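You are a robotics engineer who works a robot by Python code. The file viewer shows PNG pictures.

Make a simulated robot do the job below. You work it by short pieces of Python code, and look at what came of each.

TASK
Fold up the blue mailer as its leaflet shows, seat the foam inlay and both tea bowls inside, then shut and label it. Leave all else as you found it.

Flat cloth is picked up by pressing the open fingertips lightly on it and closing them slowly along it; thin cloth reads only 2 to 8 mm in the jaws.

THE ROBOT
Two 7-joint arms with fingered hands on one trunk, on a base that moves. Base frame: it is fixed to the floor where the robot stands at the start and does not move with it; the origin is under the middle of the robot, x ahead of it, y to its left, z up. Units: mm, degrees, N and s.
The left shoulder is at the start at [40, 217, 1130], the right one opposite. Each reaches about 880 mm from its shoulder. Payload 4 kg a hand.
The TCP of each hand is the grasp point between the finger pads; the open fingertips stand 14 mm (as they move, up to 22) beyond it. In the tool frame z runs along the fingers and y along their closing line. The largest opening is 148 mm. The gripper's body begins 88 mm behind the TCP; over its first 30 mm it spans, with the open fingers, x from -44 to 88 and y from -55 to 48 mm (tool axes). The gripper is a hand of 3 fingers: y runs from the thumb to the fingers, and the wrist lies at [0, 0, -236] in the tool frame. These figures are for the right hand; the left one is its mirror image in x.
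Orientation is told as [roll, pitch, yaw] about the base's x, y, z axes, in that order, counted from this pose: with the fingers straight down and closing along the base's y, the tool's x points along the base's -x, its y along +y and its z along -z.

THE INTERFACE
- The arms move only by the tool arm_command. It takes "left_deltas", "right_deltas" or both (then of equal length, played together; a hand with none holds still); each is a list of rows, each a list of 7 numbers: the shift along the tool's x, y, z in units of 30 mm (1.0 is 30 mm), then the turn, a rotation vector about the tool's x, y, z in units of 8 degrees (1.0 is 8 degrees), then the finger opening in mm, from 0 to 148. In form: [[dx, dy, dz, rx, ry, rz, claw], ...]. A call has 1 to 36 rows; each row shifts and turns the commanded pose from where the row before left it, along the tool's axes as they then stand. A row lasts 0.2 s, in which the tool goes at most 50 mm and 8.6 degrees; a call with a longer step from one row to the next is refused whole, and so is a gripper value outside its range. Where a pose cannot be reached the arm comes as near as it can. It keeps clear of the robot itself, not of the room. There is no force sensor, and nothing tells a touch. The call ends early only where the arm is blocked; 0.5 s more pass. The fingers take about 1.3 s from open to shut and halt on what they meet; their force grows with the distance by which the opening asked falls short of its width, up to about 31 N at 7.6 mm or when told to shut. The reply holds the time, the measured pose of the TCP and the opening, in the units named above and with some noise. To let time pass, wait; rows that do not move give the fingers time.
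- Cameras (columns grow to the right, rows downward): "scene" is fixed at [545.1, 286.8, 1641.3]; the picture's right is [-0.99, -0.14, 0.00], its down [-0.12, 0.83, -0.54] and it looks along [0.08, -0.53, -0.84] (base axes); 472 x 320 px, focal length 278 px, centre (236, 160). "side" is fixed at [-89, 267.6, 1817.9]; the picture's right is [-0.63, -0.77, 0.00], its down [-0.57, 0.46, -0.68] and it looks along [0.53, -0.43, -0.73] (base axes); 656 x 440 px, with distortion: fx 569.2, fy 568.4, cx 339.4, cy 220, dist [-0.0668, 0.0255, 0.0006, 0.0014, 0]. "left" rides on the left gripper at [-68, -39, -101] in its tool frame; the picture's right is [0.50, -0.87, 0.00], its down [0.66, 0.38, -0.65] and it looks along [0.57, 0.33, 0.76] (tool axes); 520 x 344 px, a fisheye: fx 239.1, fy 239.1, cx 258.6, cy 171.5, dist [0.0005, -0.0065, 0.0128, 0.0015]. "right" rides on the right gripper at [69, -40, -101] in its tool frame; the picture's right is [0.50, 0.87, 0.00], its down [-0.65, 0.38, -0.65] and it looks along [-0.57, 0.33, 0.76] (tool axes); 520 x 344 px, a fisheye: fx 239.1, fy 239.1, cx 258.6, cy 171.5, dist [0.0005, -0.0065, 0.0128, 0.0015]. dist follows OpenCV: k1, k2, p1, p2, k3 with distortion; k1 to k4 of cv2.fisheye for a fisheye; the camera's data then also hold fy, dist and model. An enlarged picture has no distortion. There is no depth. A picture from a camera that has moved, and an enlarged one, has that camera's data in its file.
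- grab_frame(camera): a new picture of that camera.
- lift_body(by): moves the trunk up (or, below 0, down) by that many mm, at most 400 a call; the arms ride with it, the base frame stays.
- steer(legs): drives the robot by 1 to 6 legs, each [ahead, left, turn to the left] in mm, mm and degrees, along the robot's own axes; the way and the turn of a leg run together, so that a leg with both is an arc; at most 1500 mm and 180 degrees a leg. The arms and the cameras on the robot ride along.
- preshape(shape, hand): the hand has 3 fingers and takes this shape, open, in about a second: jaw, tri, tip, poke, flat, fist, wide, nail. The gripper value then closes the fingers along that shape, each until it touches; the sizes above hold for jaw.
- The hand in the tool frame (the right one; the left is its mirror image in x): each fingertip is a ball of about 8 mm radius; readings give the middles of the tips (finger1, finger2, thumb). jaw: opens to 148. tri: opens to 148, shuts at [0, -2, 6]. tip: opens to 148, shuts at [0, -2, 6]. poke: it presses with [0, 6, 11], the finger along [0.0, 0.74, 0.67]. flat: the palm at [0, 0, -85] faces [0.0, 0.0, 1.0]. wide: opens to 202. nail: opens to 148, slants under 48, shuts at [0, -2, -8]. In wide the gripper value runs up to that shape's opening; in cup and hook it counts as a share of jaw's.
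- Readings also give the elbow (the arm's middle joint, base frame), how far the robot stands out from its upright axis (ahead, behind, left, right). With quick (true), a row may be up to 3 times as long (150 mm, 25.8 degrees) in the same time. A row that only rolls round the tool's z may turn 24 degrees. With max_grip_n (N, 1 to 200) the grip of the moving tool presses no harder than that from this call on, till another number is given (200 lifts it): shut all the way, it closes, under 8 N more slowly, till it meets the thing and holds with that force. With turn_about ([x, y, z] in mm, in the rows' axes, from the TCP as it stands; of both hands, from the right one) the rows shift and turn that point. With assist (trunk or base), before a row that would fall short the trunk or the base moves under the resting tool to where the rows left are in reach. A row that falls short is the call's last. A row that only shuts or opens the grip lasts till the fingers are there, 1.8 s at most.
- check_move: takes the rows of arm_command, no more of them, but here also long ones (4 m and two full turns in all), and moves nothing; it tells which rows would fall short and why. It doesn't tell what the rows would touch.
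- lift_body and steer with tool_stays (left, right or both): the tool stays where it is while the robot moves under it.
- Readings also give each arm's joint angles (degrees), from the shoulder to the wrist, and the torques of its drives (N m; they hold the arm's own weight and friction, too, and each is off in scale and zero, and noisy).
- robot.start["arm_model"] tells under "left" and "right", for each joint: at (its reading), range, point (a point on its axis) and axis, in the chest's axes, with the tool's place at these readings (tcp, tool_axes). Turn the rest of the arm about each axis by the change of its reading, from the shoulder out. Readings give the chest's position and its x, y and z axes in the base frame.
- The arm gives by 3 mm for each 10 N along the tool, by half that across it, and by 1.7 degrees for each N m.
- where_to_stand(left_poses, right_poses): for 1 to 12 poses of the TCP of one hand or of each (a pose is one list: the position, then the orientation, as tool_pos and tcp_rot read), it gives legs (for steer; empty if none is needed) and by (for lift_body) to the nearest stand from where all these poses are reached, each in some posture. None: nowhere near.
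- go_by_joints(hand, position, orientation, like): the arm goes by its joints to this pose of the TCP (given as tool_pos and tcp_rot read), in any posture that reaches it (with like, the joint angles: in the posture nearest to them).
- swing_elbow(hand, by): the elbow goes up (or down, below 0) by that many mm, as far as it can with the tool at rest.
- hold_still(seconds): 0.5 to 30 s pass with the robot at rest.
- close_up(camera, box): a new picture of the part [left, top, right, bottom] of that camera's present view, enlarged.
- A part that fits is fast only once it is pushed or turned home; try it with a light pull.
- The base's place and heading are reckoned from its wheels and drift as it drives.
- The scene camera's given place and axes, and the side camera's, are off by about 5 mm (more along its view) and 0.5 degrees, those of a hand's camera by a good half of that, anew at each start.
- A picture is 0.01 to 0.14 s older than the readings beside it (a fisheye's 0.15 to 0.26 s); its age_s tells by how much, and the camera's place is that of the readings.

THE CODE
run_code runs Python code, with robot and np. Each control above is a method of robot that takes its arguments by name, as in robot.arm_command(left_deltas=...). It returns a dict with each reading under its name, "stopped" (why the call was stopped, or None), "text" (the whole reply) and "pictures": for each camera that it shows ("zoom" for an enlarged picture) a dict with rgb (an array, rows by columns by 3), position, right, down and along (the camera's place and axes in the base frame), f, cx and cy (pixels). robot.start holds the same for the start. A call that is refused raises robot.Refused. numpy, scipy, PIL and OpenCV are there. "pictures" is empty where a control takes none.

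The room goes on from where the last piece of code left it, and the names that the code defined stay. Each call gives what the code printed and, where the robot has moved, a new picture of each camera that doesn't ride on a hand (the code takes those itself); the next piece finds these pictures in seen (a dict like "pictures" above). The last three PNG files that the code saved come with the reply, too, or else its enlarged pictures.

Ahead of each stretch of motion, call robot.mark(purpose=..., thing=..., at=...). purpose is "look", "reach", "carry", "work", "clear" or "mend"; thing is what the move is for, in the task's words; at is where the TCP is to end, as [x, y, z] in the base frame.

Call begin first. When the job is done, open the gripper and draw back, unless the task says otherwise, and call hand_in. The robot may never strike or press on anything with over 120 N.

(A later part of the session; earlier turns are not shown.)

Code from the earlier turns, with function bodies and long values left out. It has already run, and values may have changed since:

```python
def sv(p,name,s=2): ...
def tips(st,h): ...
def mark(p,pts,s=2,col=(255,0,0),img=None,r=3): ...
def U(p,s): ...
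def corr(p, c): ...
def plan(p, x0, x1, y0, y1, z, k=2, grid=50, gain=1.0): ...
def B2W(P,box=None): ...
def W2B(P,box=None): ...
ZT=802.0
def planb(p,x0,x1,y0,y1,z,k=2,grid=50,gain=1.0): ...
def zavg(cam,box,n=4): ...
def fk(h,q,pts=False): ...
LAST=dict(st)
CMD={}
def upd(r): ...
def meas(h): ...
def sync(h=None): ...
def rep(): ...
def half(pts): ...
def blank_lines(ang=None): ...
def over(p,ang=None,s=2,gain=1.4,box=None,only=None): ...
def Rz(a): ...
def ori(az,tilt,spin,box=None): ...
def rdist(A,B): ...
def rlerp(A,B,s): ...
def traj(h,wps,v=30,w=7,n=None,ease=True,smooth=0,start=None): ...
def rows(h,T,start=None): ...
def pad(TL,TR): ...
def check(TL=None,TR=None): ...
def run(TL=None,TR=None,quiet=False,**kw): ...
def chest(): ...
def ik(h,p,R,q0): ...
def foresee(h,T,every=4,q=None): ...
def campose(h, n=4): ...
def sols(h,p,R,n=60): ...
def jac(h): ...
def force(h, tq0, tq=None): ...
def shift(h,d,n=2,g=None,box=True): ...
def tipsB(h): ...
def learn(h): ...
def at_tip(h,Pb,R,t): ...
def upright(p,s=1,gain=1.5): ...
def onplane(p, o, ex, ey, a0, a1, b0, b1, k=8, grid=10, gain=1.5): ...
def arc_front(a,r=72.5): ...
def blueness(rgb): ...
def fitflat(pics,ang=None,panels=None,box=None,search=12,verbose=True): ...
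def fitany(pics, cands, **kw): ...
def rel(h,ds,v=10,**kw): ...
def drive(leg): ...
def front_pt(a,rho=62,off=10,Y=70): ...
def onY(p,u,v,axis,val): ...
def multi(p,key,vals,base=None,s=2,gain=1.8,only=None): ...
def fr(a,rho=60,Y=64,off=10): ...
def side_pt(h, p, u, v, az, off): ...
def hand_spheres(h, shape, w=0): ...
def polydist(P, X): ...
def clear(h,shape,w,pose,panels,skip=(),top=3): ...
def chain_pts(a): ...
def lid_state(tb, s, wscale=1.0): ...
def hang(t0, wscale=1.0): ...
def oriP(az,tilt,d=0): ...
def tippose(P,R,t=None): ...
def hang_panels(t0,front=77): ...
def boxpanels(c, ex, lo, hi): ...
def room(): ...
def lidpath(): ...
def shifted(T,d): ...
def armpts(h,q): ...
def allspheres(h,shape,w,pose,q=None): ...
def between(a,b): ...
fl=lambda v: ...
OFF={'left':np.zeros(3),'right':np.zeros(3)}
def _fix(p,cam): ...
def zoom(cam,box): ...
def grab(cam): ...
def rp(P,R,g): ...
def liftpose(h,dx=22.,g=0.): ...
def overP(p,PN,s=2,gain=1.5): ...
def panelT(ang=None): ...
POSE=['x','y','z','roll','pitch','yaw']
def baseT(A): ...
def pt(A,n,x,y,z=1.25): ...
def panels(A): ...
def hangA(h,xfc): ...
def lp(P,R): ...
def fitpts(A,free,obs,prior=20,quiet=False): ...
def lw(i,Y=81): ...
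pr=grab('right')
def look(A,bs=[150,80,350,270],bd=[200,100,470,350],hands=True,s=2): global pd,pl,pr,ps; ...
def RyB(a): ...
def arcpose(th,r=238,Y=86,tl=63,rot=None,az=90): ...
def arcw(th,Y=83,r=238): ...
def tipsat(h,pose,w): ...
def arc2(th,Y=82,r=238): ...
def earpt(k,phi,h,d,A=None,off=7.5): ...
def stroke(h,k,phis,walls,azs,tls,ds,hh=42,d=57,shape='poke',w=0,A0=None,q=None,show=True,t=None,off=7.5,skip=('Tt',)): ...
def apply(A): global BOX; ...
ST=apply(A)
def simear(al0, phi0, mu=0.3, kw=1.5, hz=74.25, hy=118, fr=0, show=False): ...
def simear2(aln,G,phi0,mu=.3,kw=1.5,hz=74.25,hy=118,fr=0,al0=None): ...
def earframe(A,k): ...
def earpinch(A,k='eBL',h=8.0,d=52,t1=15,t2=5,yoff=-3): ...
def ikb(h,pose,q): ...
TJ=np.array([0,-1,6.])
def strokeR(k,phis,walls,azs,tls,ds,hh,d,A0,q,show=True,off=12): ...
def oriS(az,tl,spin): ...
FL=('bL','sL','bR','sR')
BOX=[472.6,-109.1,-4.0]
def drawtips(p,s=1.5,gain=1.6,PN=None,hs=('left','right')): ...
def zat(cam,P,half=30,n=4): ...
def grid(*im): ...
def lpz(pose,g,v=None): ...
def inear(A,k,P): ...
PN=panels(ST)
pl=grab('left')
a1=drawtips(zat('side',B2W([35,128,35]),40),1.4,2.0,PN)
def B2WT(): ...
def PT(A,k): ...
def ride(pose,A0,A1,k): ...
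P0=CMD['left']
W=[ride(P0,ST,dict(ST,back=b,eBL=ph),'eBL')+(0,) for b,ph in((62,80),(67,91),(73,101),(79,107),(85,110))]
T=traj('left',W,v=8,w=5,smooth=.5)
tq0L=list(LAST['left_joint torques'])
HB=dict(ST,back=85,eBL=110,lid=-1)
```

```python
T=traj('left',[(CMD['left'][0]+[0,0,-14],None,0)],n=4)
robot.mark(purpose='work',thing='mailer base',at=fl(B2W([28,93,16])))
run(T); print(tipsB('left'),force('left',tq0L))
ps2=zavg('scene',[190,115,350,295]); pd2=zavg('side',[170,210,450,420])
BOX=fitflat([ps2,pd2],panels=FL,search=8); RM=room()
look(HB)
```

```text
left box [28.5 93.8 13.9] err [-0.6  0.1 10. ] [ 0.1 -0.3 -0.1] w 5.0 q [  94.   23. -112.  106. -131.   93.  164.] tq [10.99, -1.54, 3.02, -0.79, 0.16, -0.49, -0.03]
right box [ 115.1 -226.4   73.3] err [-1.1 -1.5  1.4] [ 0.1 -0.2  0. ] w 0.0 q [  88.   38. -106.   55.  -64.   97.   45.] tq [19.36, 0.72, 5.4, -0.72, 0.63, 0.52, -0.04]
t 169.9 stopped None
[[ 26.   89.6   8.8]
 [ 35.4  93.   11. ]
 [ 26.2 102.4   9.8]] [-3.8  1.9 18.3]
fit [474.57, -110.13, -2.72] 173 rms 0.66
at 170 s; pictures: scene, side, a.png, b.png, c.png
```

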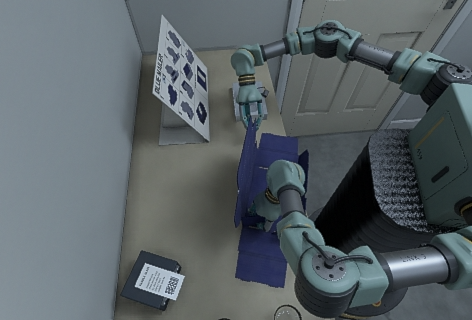

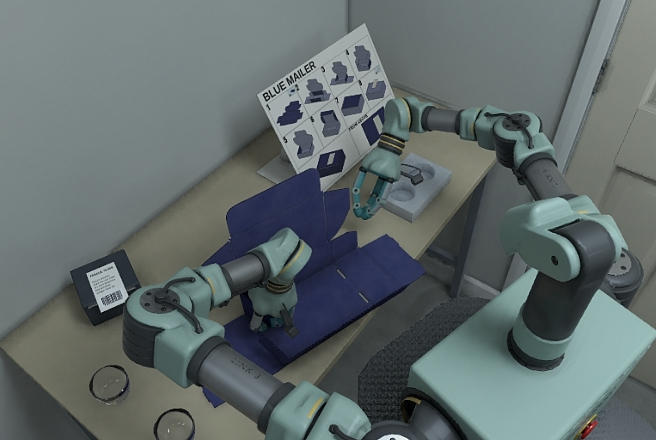

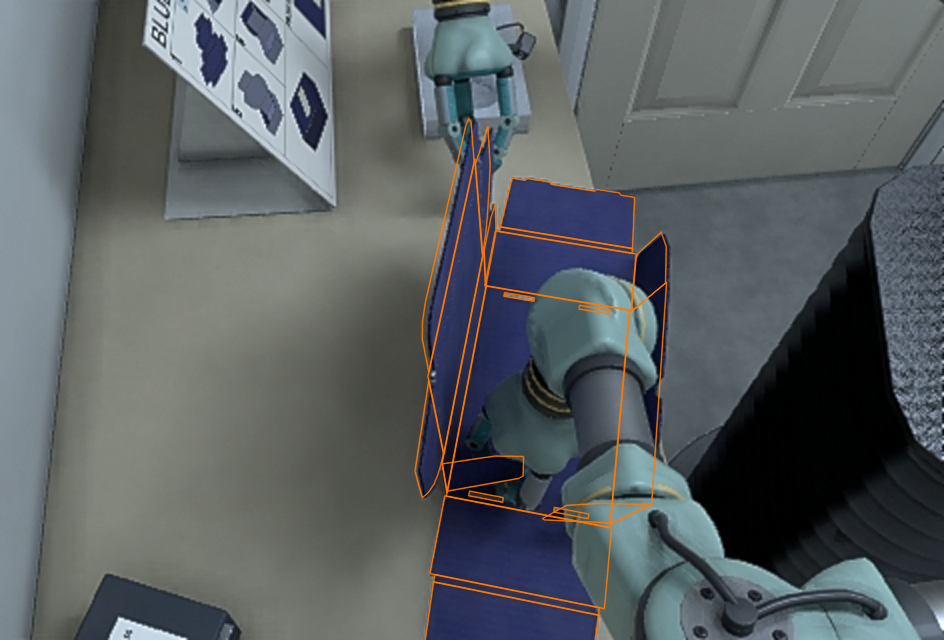

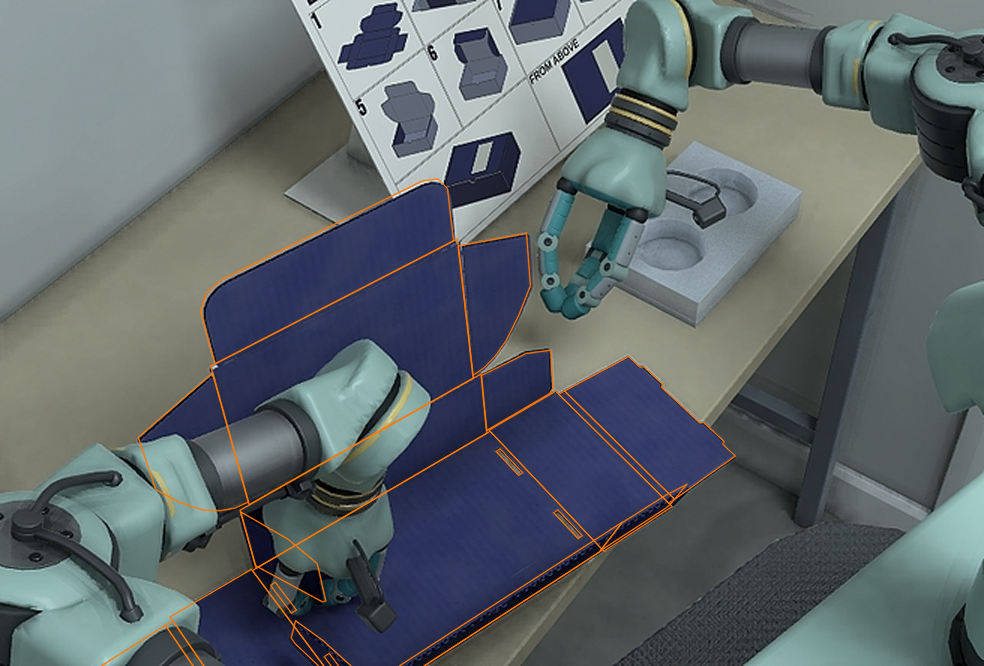

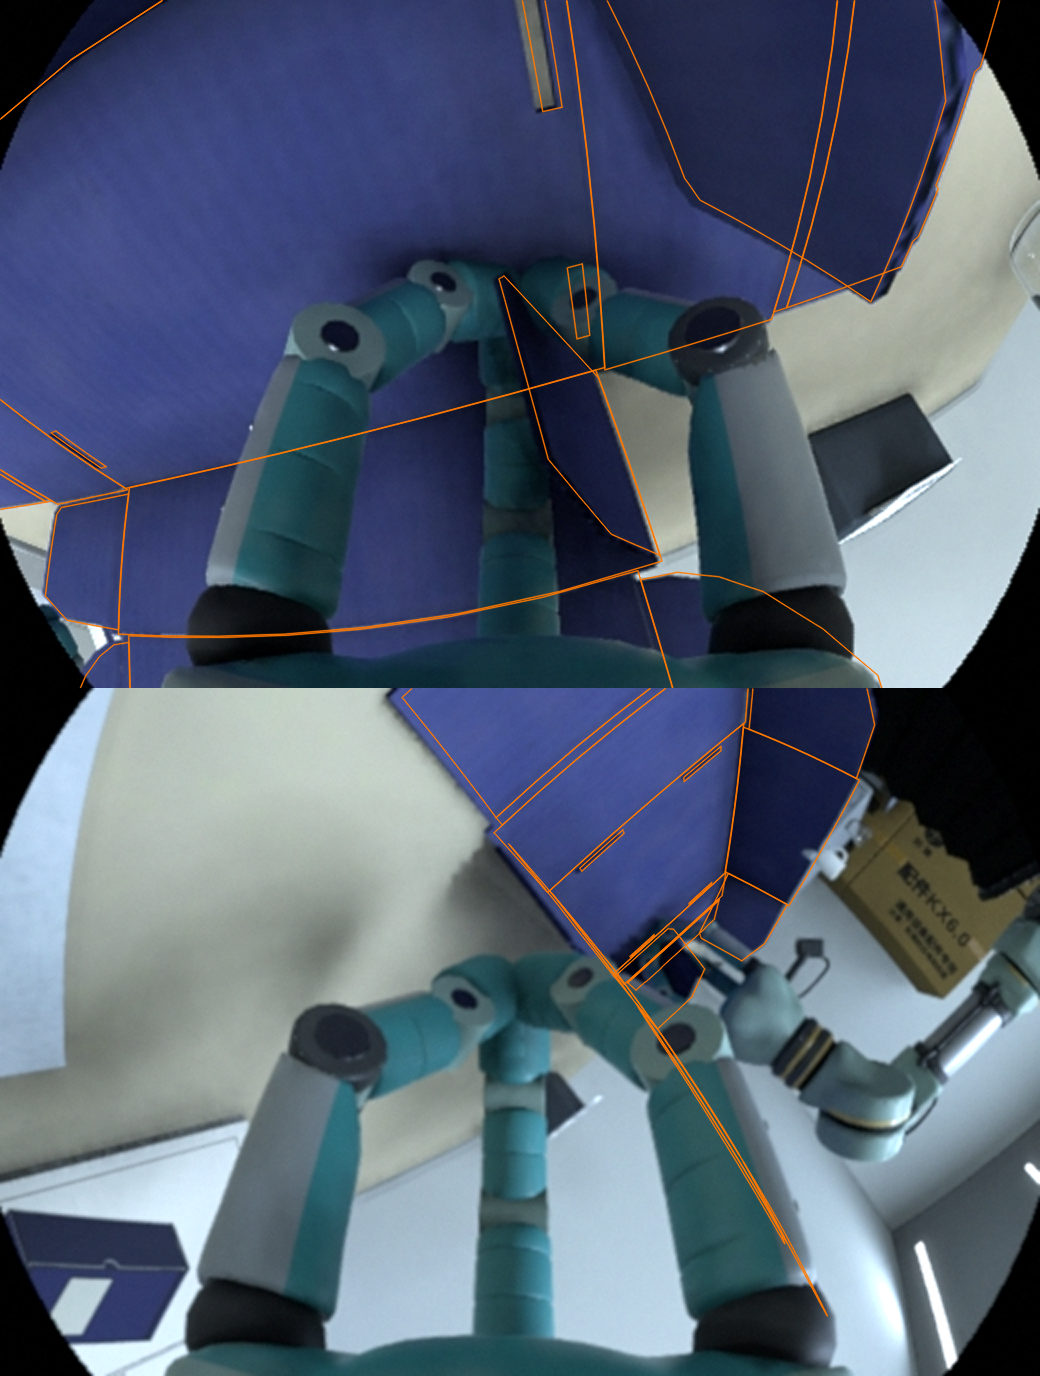

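```python
HB=dict(ST,back=85.5,eBL=110,lid=-1)
def LS(): return allspheres('left',LAST['left_shape'],LAST['left_width'],meas('left'),np.array(LAST['left_joint angles']))
def strokeR(k,phis,walls,azs,tls,sps,hh,d,A0,q,show=True,off=13):
    out=[]; L_=LS()
    for phi,wl,az,tl,sp in zip(phis,walls,azs,tls,sps):
        A=dict(A0); A['front' if k[1]=='F' else 'back']=wl
        P,A=earpt(k,phi,hh,d,A,off); R=ori(az,tl,sp); pose=tippose(P,R,TJ); out.append((P,R))
        if phi<0: A[k]=0
        q,e,el=ik('right',pose[0],pose[1],q)
        PN=panels(A); C,r_,tg=hand_spheres('right','jaw',0); X=W2B(pose[0]+C@pose[1].T); dd_=polydist(PN[k],X)-r_-1.25
        if show: print(phi,P.round(0),q.round(0),round(e,1),'ear',round(dd_.min(),1),tg[dd_.argmin()],clear('right','jaw',0,pose,{a:v for a,v in PN.items() if a!=k},(),2),clear('right','jaw',0,pose,RM,(),2)[-1:],between(allspheres('right','jaw',0,pose,q),L_)[0])
    return out,q
qr=np.array(LAST['right_joint angles'])
S3,qr=strokeR('eBR',[-18,0,20,45,70,90,110,130,148],[85.5]*9,[-68,-70,-76,-88,-100,-112,-122,-130,-136],[47,48,48,48,47,46,45,44,43],[24,22,18,12,8,5,5,5,5],40,57,HB,qr)
S4,qr=strokeR('eFR',[-18,0,20,45,70,90,110,125,136],[71,77,79,78,75,72,70,69,68],[-118,-116,-110,-102,-95,-88,-82,-78,-75],[42,42,42,42,40,38,36,34,34],[-20,-20,-18,-12,-5,0,0,0,0],40,57,dict(HB,eBR=82),qr)
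```

```text
-18 [ 111. -164.   39.] [  83.   30. -104.   51.  -62.   93.   48.] 0.1 ear 5.8 Am [(27.4, 'Tt', 'table'), (38.3, 'Am', 'dR')] [(47.4, 'cam', 'foam0')] 224.5
0 [  94. -172.   40.] [  83.   36. -103.   60.  -61.   87.   54.] 0.2 ear -7.3 Ad [(28.7, 'Tt', 'table'), (30.0, 'Tt', 'sR')] [(46.3, 'cam', 'foam0')] 224.0
20 [  74. -173.   42.] [  83.   43. -102.   74.  -60.   75.   65.] 0.0 ear -4.6 Ad [(27.8, 'Tt', 'sR'), (29.1, 'Td', 'aR')] [(55.3, 'cam', 'foam0')] 217.4
45 [  50. -165.   43.] [  81.   51. -100.   92.  -64.   55.   84.] 0.0 ear -1.1 Ad [(20.3, 'Bm', 'dR'), (29.7, 'Tt', 'sR')] [(74.7, 'body', 'foam0')] 202.3
70 [  31. -147.   45.] [  85.   54. -105.  107.  -76.   36.  109.] 0.0 ear 0.9 At [(23.4, 'Bm', 'dR'), (31.3, 'Tt', 'sR')] [(99.9, 'body', 'foam0')] 181.3
90 [  23. -129.   46.] [  91.   52. -116.  118. -112.   26.  152.] 0.1 ear 2.0 At [(32.2, 'Tt', 'sR'), (34.5, 'Tt', 'base')] [(129.8, 'body', 'foam0')] 161.5
110 [  21. -108.   46.] [  82.   51. -104.  124. -141.   42.  168.] 0.0 ear 1.4 Bt [(13.9, 'cam', 'eFR'), (32.7, 'Tt', 'base')] [(158.0, 'body', 'foam0')] 141.4
130 [ 27. -89.  45.] [  79.   45. -100.  126. -154.   55.  172.] 0.0 ear 0.9 Bt [(5.1, 'cam', 'eFR'), (32.6, 'Tt', 'base')] [(181.1, 'body', 'foam0')] 120.6
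148 [ 37. -74.  44.] [  79.   41.  -99.  125. -160.   64.  172.] 0.1 ear 0.9 Bt [(10.3, 'cam', 'eFR'), (30.1, 'Bt', 'back')] [(197.3, 'body', 'foam0')] 103.9
-18 [-119. -164.   29.] [  35.   64.  -58.  144. -148.   66.  172.] 23.9 ear -0.5 Bm [(17.9, 'Tt', 'table'), (37.8, 'Bt', 'sR')] [(215.9, 'Bp', 'foam0')] 223.0
0 [ -99. -172.   37.] [  45.   67.  -65.  143. -140.   60.  172.] 0.1 ear -8.9 Bd [(26.0, 'Tt', 'table'), (30.5, 'Tt', 'sR')] [(197.9, 'Bp', 'foam0')] 219.7
20 [ -78. -173.   42.] [  61.   67.  -80.  136. -125.   51.  166.] 0.0 ear -6.0 Bd [(28.2, 'Tt', 'sR'), (30.7, 'Tt', 'table')] [(179.7, 'body', 'foam0')] 213.0
45 [ -55. -165.   47.] [  70.   64.  -88.  128. -108.   49.  151.] 0.0 ear -2.0 Bd [(33.1, 'Tt', 'sR'), (35.6, 'Tt', 'table')] [(158.3, 'body', 'foam0')] 198.8
70 [ -40. -147.   52.] [  75.   58.  -89.  122. -101.   54.  140.] 0.1 ear 0.8 Bt [(36.0, 'Bd', 'eBR'), (39.1, 'Tt', 'sR')] [(152.2, 'body', 'foam0')] 177.6
90 [ -35. -129.   57.] [ 78.  53. -90. 117. -98.  60. 134.] 0.0 ear 2.0 Bt [(23.6, 'Bd', 'eBR'), (40.8, 'Am', 'front')] [(159.8, 'body', 'foam0')] 157.1
110 [ -35. -108.   59.] [ 80.  48. -90. 114. -97.  64. 135.] 0.0 ear 1.1 At [(24.2, 'Bm', 'eBR'), (41.3, 'Am', 'front')] [(175.6, 'body', 'foam0')] 136.5
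125 [-40. -93.  58.] [ 81.  44. -91. 113. -98.  66. 138.] 0.0 ear 0.6 At [(33.2, 'Bm', 'eBR'), (39.8, 'Am', 'front')] [(190.6, 'body', 'foam0')] 121.1
136 [-45. -83.  57.] [ 81.  42. -92. 113. -97.  67. 138.] 0.2 ear 0.7 At [(36.6, 'Am', 'front'), (40.3, 'Tm', 'eBR')] [(199.0, 'body', 'foam0')] 111.1
at 170 s; pictures: none, as the robot has not moved
```

```python
qr=np.array(LAST['right_joint angles'])
S3,qr=strokeR('eBR',[-18,0,20,45,70,90,110,130,148],[85.5]*9,[-68,-70,-76,-88,-100,-110,-118,-126,-134],[47,48,48,48,46,44,42,40,38],[24,24,22,20,20,24,28,32,36],40,57,HB,qr)
S4,qr=strokeR('eFR',[-19,0,20,45,70,90,110,125,136],[71,77,79,78,75,72,70,69,68],[-108,-108,-104,-100,-95,-88,-82,-78,-75],[36,36,37,38,38,37,36,34,34],[15,12,8,4,0,0,0,0,0],42,57,dict(HB,eBR=82),qr)
OFF['right']=np.array([0.,-.5,1.])
def rj(P,R,g=0,v=None):
    w=(tippose(P,R,TJ)[0]-OFF['right'],R,g); return w+(v,) if v else w
T1=traj('right',[rj([116,-190,48],ori(-68,47,24)),rj(*S3[0],v=16)],v=22,smooth=.4)
T2=traj('right',[rj(P,R) for P,R in S3[1:]],v=14,w=7,smooth=.4,start=T1[-1]); print(len(T1),len(T2),check(None,T1+T2))
for p,R,g in T1: print(W2B(p).round(0),clear('right','jaw',0,(p,R),panels(HB),(),2))
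```

```text
-18 [ 111. -164.   39.] [  83.   30. -104.   51.  -62.   93.   48.] 0.1 ear 5.8 Am [(27.4, 'Tt', 'table'), (38.3, 'Am', 'dR')] [(47.4, 'cam', 'foam0')] 224.5
0 [  94. -172.   40.] [  83.   36. -103.   60.  -61.   87.   52.] 0.2 ear -7.4 Ad [(28.7, 'Tt', 'table'), (30.1, 'Tt', 'sR')] [(43.9, 'cam', 'foam0')] 224.2
20 [  74. -173.   42.] [  82.   43. -101.   74.  -61.   75.   61.] 0.0 ear -4.6 Ad [(27.8, 'Tt', 'sR'), (29.3, 'Td', 'aR')] [(49.7, 'cam', 'foam0')] 217.6
45 [  50. -165.   43.] [ 80.  51. -98.  92. -65.  56.  76.] 0.0 ear -0.8 Ad [(17.6, 'Bm', 'dR'), (29.8, 'Tt', 'sR')] [(75.1, 'body', 'foam0')] 202.4
70 [  31. -147.   45.] [  83.   54. -103.  108.  -80.   39.   99.] 0.0 ear 1.5 At [(26.8, 'Bm', 'dR'), (31.6, 'Tt', 'sR')] [(101.5, 'body', 'foam0')] 181.1
90 [  23. -129.   46.] [  93.   51. -116.  117. -106.   28.  128.] 0.0 ear 1.2 Bt [(32.9, 'Tt', 'sR'), (35.1, 'Tt', 'base')] [(130.2, 'body', 'foam0')] 160.4
110 [  21. -108.   46.] [  91.   48. -113.  122. -132.   37.  145.] 0.1 ear 0.6 Bt [(33.5, 'Tt', 'base'), (34.0, 'Tt', 'sR')] [(151.0, 'cam', 'foam0')] 135.0
130 [ 27. -89.  45.] [  91.   43. -112.  124. -145.   47.  150.] 0.0 ear 0.9 Bt [(32.8, 'At', 'base'), (35.3, 'At', 'table')] [(164.4, 'cam', 'foam0')] 109.7
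148 [ 37. -74.  44.] [  93.   36. -114.  123. -151.   55.  149.] 0.0 ear 1.8 Bt [(30.0, 'Td', 'back'), (30.9, 'Tm', 'dR')] [(173.9, 'cam', 'foam0')] 90.8
-19 [-120. -164.   31.] [  87.   63. -115.  143. -139.   47.  157.] 0.0 ear 1.5 Bm [(20.3, 'Tt', 'table'), (39.9, 'Tt', 'sR')] [(206.0, 'Tp', 'foam0')] 208.0
0 [-100. -172.   39.] [  91.   63. -115.  140. -130.   45.  153.] 0.0 ear -7.4 Bd [(28.7, 'Tt', 'table'), (31.8, 'Tt', 'sR')] [(187.4, 'Tp', 'foam0')] 208.1
20 [ -79. -173.   44.] [  93.   62. -116.  134. -116.   41.  147.] 0.0 ear -7.0 Bd [(30.6, 'Tt', 'sR'), (33.1, 'Tt', 'table')] [(169.5, 'Tp', 'foam0')] 206.3
45 [ -56. -165.   49.] [  94.   60. -115.  127. -103.   40.  142.] 0.0 ear -4.0 Bd [(35.4, 'Tt', 'sR'), (37.9, 'Tt', 'table')] [(155.3, 'body', 'foam0')] 196.2
70 [ -40. -147.   54.] [  94.   55. -113.  122.  -94.   42.  140.] 0.0 ear 0.4 Bd [(36.7, 'Bd', 'eBR'), (41.2, 'Tt', 'sR')] [(154.5, 'body', 'foam0')] 176.5
90 [ -35. -129.   59.] [  95.   51. -112.  118.  -87.   46.  136.] 0.0 ear 2.0 Bt [(24.8, 'Bd', 'eBR'), (40.8, 'Am', 'front')] [(162.7, 'body', 'foam0')] 156.6
110 [ -36. -108.   61.] [  95.   46. -111.  115.  -84.   49.  135.] 0.0 ear 1.1 At [(26.1, 'Bm', 'eBR'), (41.5, 'Am', 'front')] [(177.0, 'body', 'foam0')] 136.2
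125 [-40. -93.  60.] [  96.   42. -111.  114.  -84.   51.  138.] 0.0 ear 0.6 At [(34.6, 'Bm', 'eBR'), (40.0, 'Am', 'front')] [(191.9, 'body', 'foam0')] 120.8
136 [-46. -83.  59.] [  95.   40. -111.  113.  -83.   51.  139.] 0.2 ear 0.7 At [(36.8, 'Am', 'front'), (41.4, 'Tm', 'eBR')] [(200.3, 'body', 'foam0')] 110.7
6 15 every row is in reach
right fingertips at the last pose, as now bent (base frame): [[502.0, -184.0, 843.0], [509.0, -180.0, 849.0], [510.0, -189.0, 846.0]]
[ 110. -221.   69.] [(30.0, 'At', 'eBR'), (52.5, 'Tt', 'table')]
[ 113. -209.   62.] [(22.6, 'At', 'eBR'), (45.5, 'Tt', 'table')]
[ 116. -194.   53.] [(17.7, 'Ad', 'eBR'), (36.7, 'Tt', 'table')]
[ 115. -181.   47.] [(12.7, 'Ad', 'eBR'), (31.4, 'Tt', 'table')]
[ 113. -172.   44.] [(7.8, 'Am', 'eBR'), (28.0, 'Tt', 'table')]
[ 112. -167.   43.] [(5.2, 'Am', 'eBR'), (26.4, 'Tt', 'table')]
at 170 s; pictures: scene, side
```

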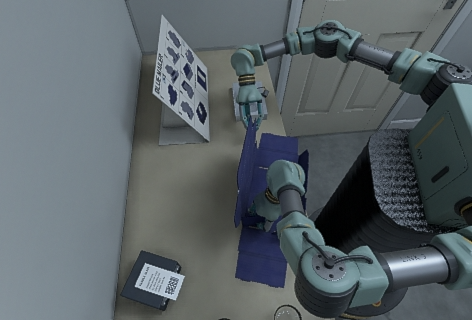

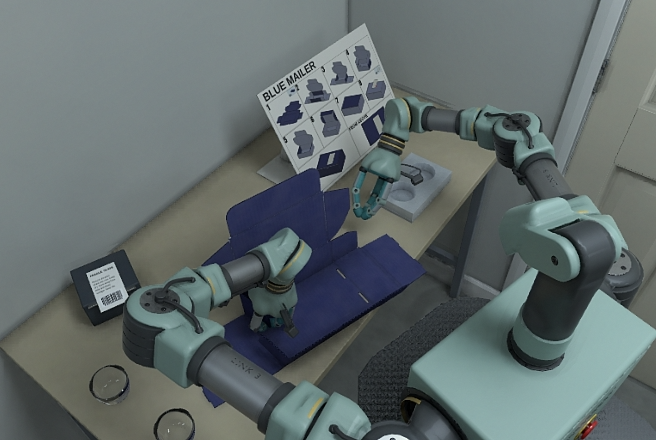

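```python
robot.mark(purpose='reach',thing='mailer back-right ear',at=fl(T1[-1][0]))
run(None,T1,quiet=True)
robot.mark(purpose='work',thing='mailer back-right ear',at=fl(T2[-1][0]))
run(None,T2)
look(dict(HB,eBR=148))
```

```text
left box [28.7 94.  13.8] err [-0.5 -0.   9.9] [ 0.1 -0.3 -0.1] w 5.1 q [  95.   22. -112.  105. -131.   92.  164.] tq [10.74, -0.96, 2.77, -0.59, 0.22, -0.52, 0.03]
right box [ 33.3 -75.5  48.9] err [-0.9 -0.3  0.6] [0.2 0.  0. ] w 0.0 q [  91.   37. -111.  124. -152.   58.  148.] tq [15.59, 1.12, 6.37, 0.82, -0.5, -0.31, -0.07]
t 175.9 stopped None
at 176 s; pictures: scene, side, a.png, b.png, c.png
```

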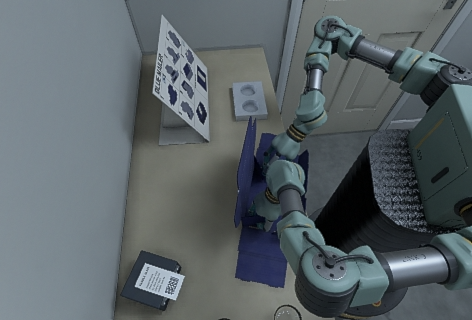

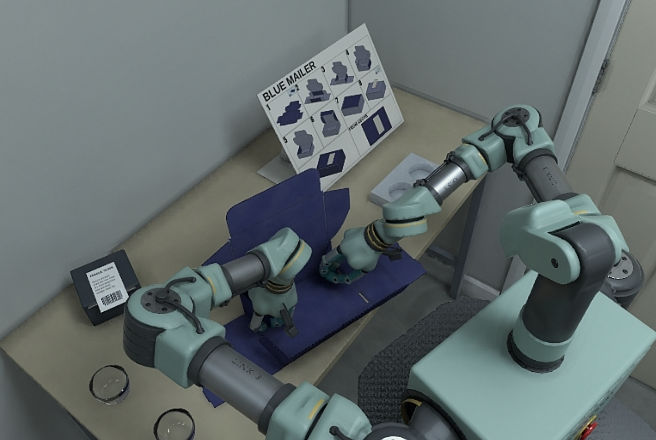

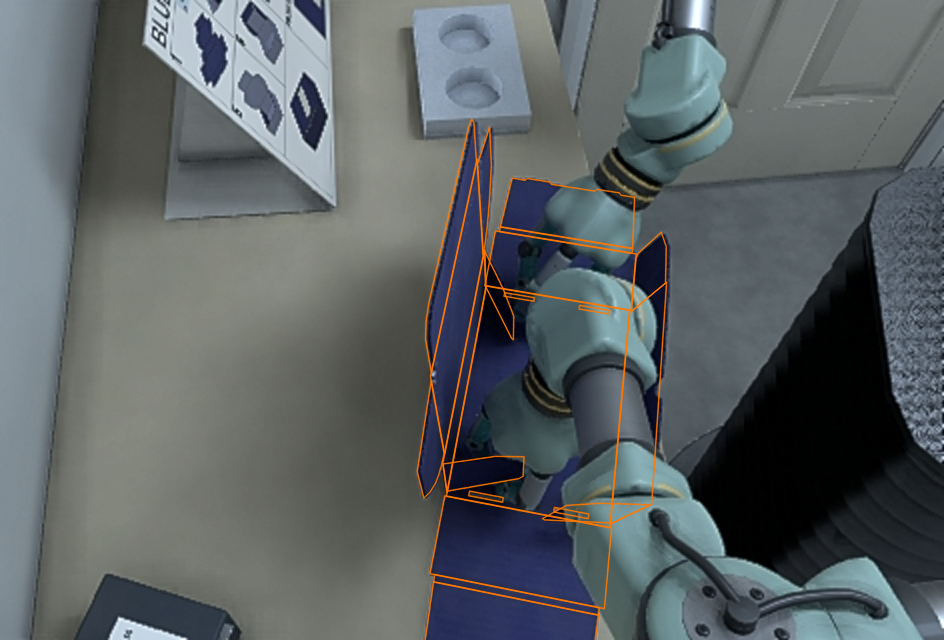

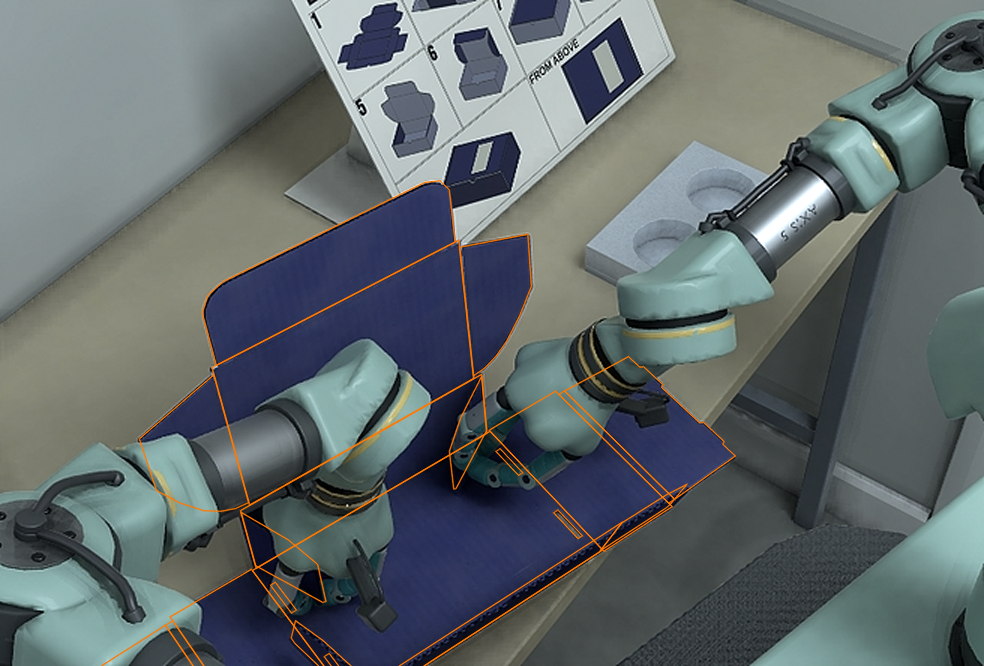

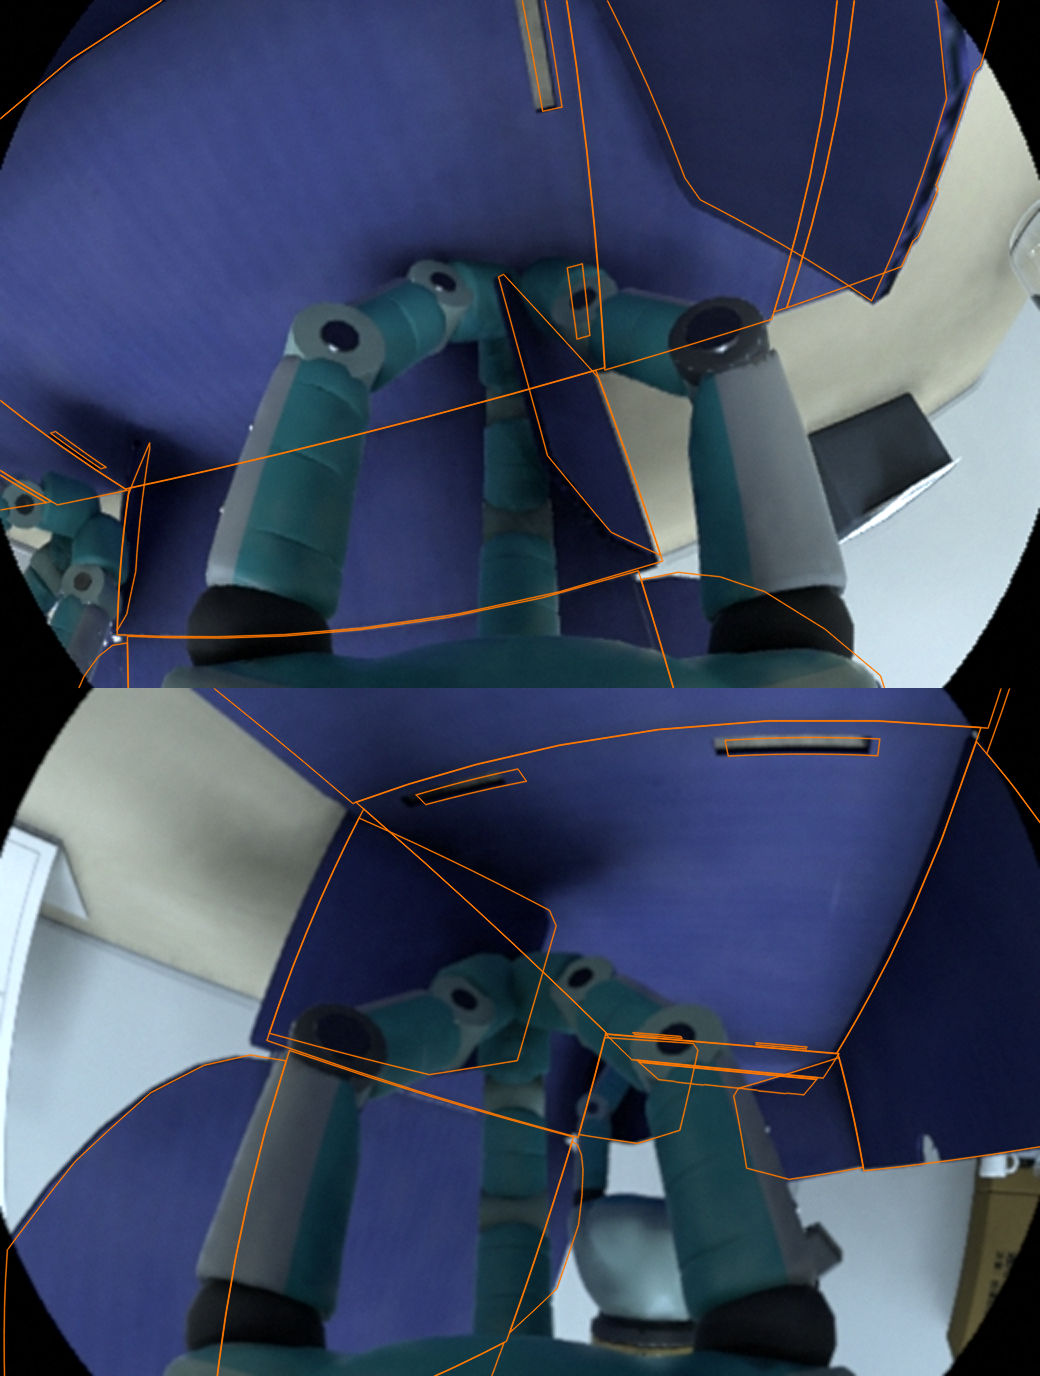

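```python
H2=dict(HB,eBR=80)
W=[rj([22,-110,47],ori(-118,40,30)),rj([12,-160,52],ori(-110,38,26)),rj([-35,-208,52],ori(-108,36,22)),rj([-95,-214,44],ori(-108,35,18)),rj([-123,-196,37],ori(-108,35,16),v=20),rj([-121,-166,33],ori(-108,35,15),v=14)]
T1=traj('right',W,v=30,w=7,smooth=.6)
T2=traj('right',[rj(P,R) for P,R in S4[1:]],v=14,w=7,smooth=.4,start=T1[-1]); print(len(T1),len(T2),check(None,T1+T2))
for p,R,g in T1: print(W2B(p+R@TJ).round(0),clear('right','jaw',0,(p,R),panels(H2),(),2))
```

```text
14 14 every row is in reach
right fingertips at the last pose, as now bent (base frame): [[419.0, -188.0, 863.0], [429.0, -188.0, 862.0], [424.0, -194.0, 858.0]]
[ 35. -79.  44.] [(-8.5, 'Tm', 'eBR'), (31.1, 'At', 'base')]
[ 29. -93.  45.] [(-9.2, 'Tm', 'eBR'), (32.4, 'At', 'base')]
[  22. -112.   46.] [(-9.2, 'Td', 'eBR'), (34.3, 'Tt', 'base')]
[  16. -139.   49.] [(-0.2, 'Bt', 'eBR'), (36.7, 'Tt', 'sR')]
[   5. -165.   51.] [(24.3, 'Bt', 'eBR'), (38.4, 'Tt', 'sR')]
[ -14. -186.   51.] [(37.4, 'Am', 'eFR'), (38.5, 'Tt', 'aR')]
[ -36. -204.   50.] [(33.2, 'Am', 'eFR'), (37.9, 'Tt', 'bR')]
[ -63. -210.   47.] [(20.6, 'Ad', 'eFR'), (34.7, 'Tt', 'bR')]
[ -90. -212.   43.] [(11.8, 'Bt', 'eFR'), (33.3, 'Tt', 'table')]
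[-109. -204.   39.] [(7.9, 'Bd', 'eFR'), (29.3, 'Tt', 'table')]
[-121. -193.   36.] [(11.0, 'Bd', 'eFR'), (25.9, 'Tt', 'table')]
[-122. -180.   34.] [(8.8, 'Bd', 'eFR'), (23.8, 'Tt', 'table')]
[-121. -170.   33.] [(4.5, 'Bm', 'eFR'), (22.5, 'Tt', 'table')]
[-121. -166.   32.] [(2.5, 'Bm', 'eFR'), (21.8, 'Tt', 'table')]
at 176 s; pictures: scene, side
```

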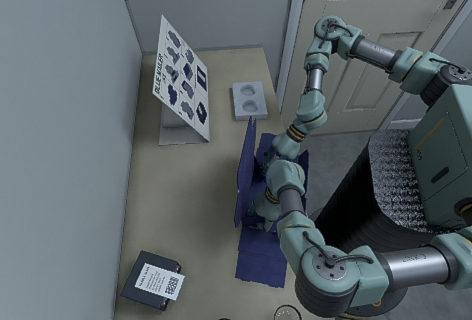

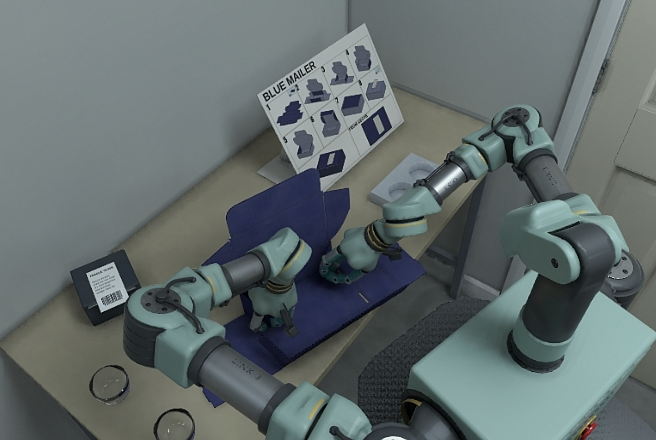

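```python
S4=[]
qr=np.array(LAST['right_joint angles'])
for phi,wl,az,tl,sp,hh in zip([0,20,45,70,90,110,126],[77,79,78,75,72,70,69],[-108,-104,-100,-95,-88,-82,-78],[36,37,38,38,38,38,37],[12,8,4,0,0,0,0],[42,41,37,30,24,21,20]):
    o,qr=strokeR('eFR',[phi],[wl],[az],[tl],[sp],hh,57,H2,qr,off=12); S4+=o
T2=traj('right',[rj(P,R) for P,R in S4],v=14,w=7,smooth=.4,start=T1[-1])
robot.mark(purpose='reach',thing='mailer front-right ear',at=fl(T1[-1][0]))
run(None,T1,quiet=True)
robot.mark(purpose='work',thing='mailer front-right ear',at=fl(T2[-1][0]))
run(None,T2)
look(dict(H2,eFR=126,front=69))
```

```text
0 [ -99. -172.   39.] [  89.   64. -112.  140. -129.   47.  151.] 0.0 ear -8.4 Bd [(28.9, 'Tt', 'table'), (31.5, 'Tt', 'sR')] [(186.7, 'Tp', 'foam0')] 207.6
20 [ -77. -173.   43.] [  91.   63. -112.  134. -116.   43.  146.] 0.0 ear -8.0 Bd [(29.8, 'Tt', 'sR'), (32.3, 'Tt', 'table')] [(168.5, 'Tp', 'foam0')] 205.6
45 [ -54. -164.   44.] [  91.   60. -111.  127. -104.   42.  141.] 0.0 ear -5.1 Bd [(30.7, 'Tt', 'sR'), (33.2, 'Tt', 'table')] [(152.2, 'body', 'foam0')] 196.0
70 [ -37. -146.   43.] [  90.   55. -110.  121.  -96.   43.  139.] 0.0 ear -0.6 Bd [(29.3, 'Bm', 'eBR'), (29.7, 'Tt', 'sR')] [(147.4, 'body', 'foam0')] 177.6
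90 [ -30. -128.   42.] [  90.   51. -108.  115.  -88.   46.  134.] 0.0 ear 1.0 Bt [(10.7, 'Bm', 'eBR'), (28.4, 'Tt', 'sR')] [(149.7, 'body', 'foam0')] 159.4
110 [ -29. -107.   41.] [  89.   46. -107.  112.  -84.   49.  132.] 0.0 ear 0.2 At [(9.8, 'Bm', 'eBR'), (27.6, 'Tt', 'base')] [(159.9, 'body', 'foam0')] 140.2
126 [-33. -92.  39.] [  89.   43. -108.  110.  -83.   51.  133.] 0.0 ear -0.2 At [(21.9, 'Bm', 'eBR'), (26.1, 'Tt', 'base')] [(173.6, 'body', 'foam0')] 124.4
left box [28.  92.1 14.4] err [-1.3 -1.9 10.5] [ 0.1 -0.3 -0.1] w 5.1 q [  95.   22. -113.  105. -131.   92.  165.] tq [10.8, -0.62, 2.23, -0.32, 0.37, -0.25, -0.02]
right box [-32.8 -93.7  43.8] err [-0.2  0.2  0.2] [0.  0.  0.2] w 0.0 q [  88.   43. -106.  111.  -86.   52.  134.] tq [15.5, 0.3, 6.54, 1.18, 0.33, -0.18, 0.0]
t 182.1 stopped None
at 182 s; pictures: scene, side, a.png, b.png, c.png
```

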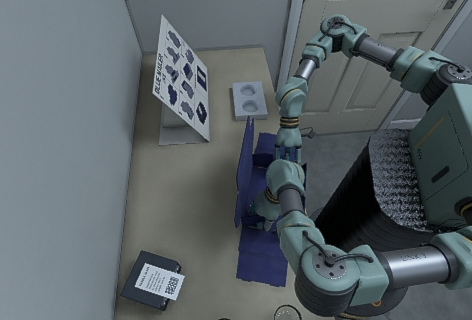

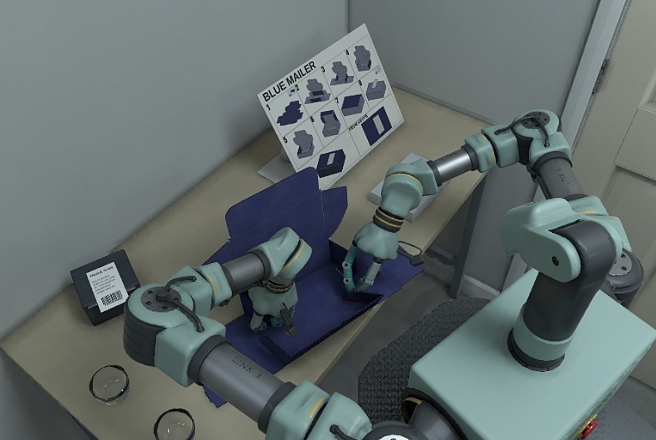

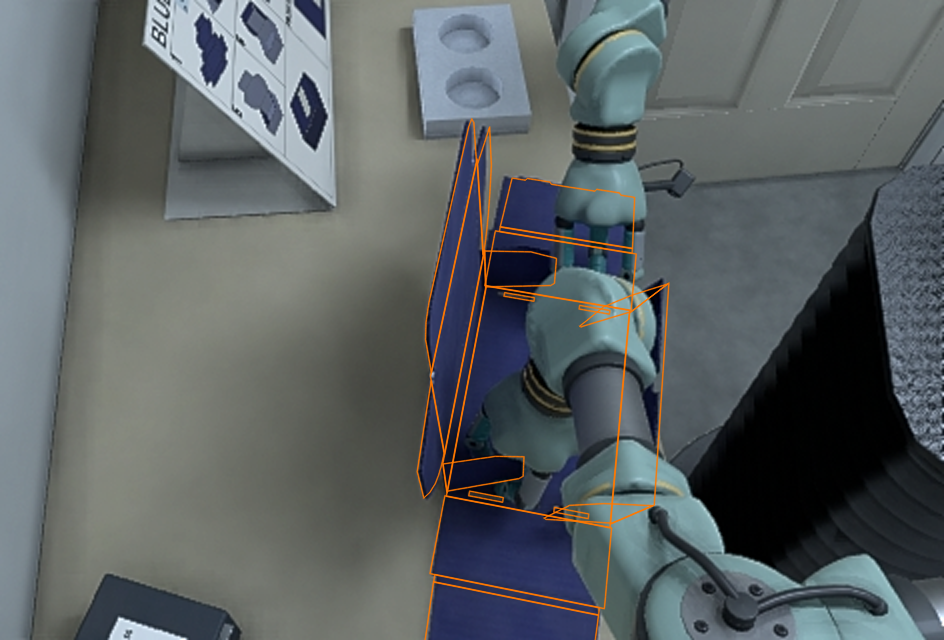

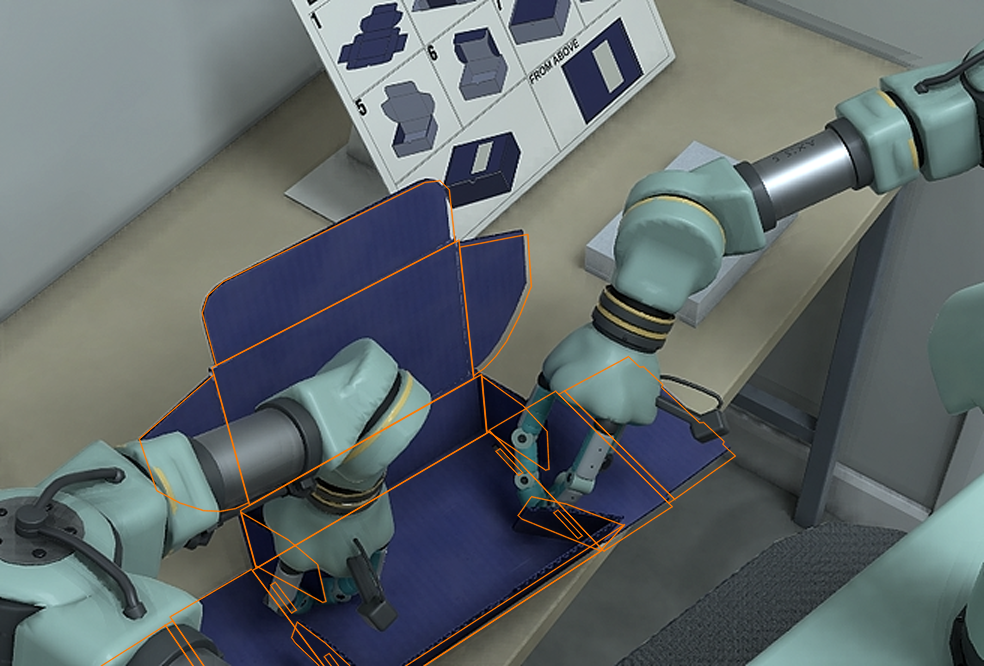

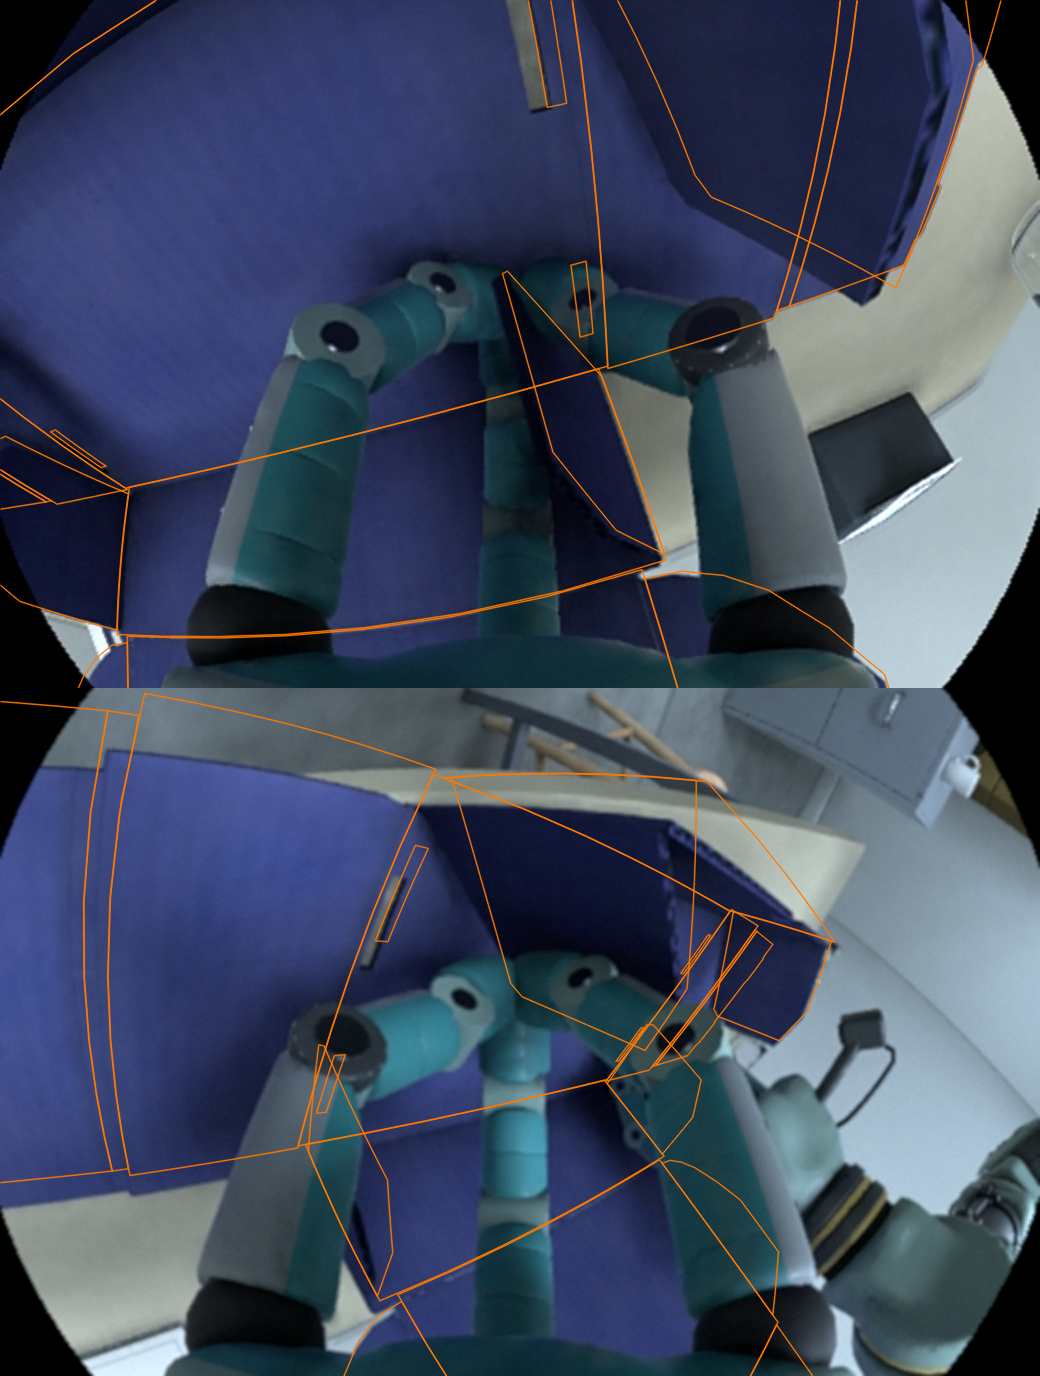

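```python
ps2=zavg('scene',[190,115,350,295]); pd2=zavg('side',[170,210,450,420])
BOX=fitflat([ps2,pd2],panels=FL,search=12); RM=room()
a=planb(ps2,-130,110,-330,-90,0,3,20,1.6); b=planb(pd2,-130,110,-330,-90,0,3,20,1.6)
sv(np.hstack([a,b]),'a.png',1)
PN=panels(dict(H2,eFR=126,front=71)); sv(drawtips(pr,2,1.5,PN),'b.png',1)
```

```text
fit [477.54, -111.65, -1.42] 130 rms 0.83
at 182 s; pictures: a.png, b.png
```

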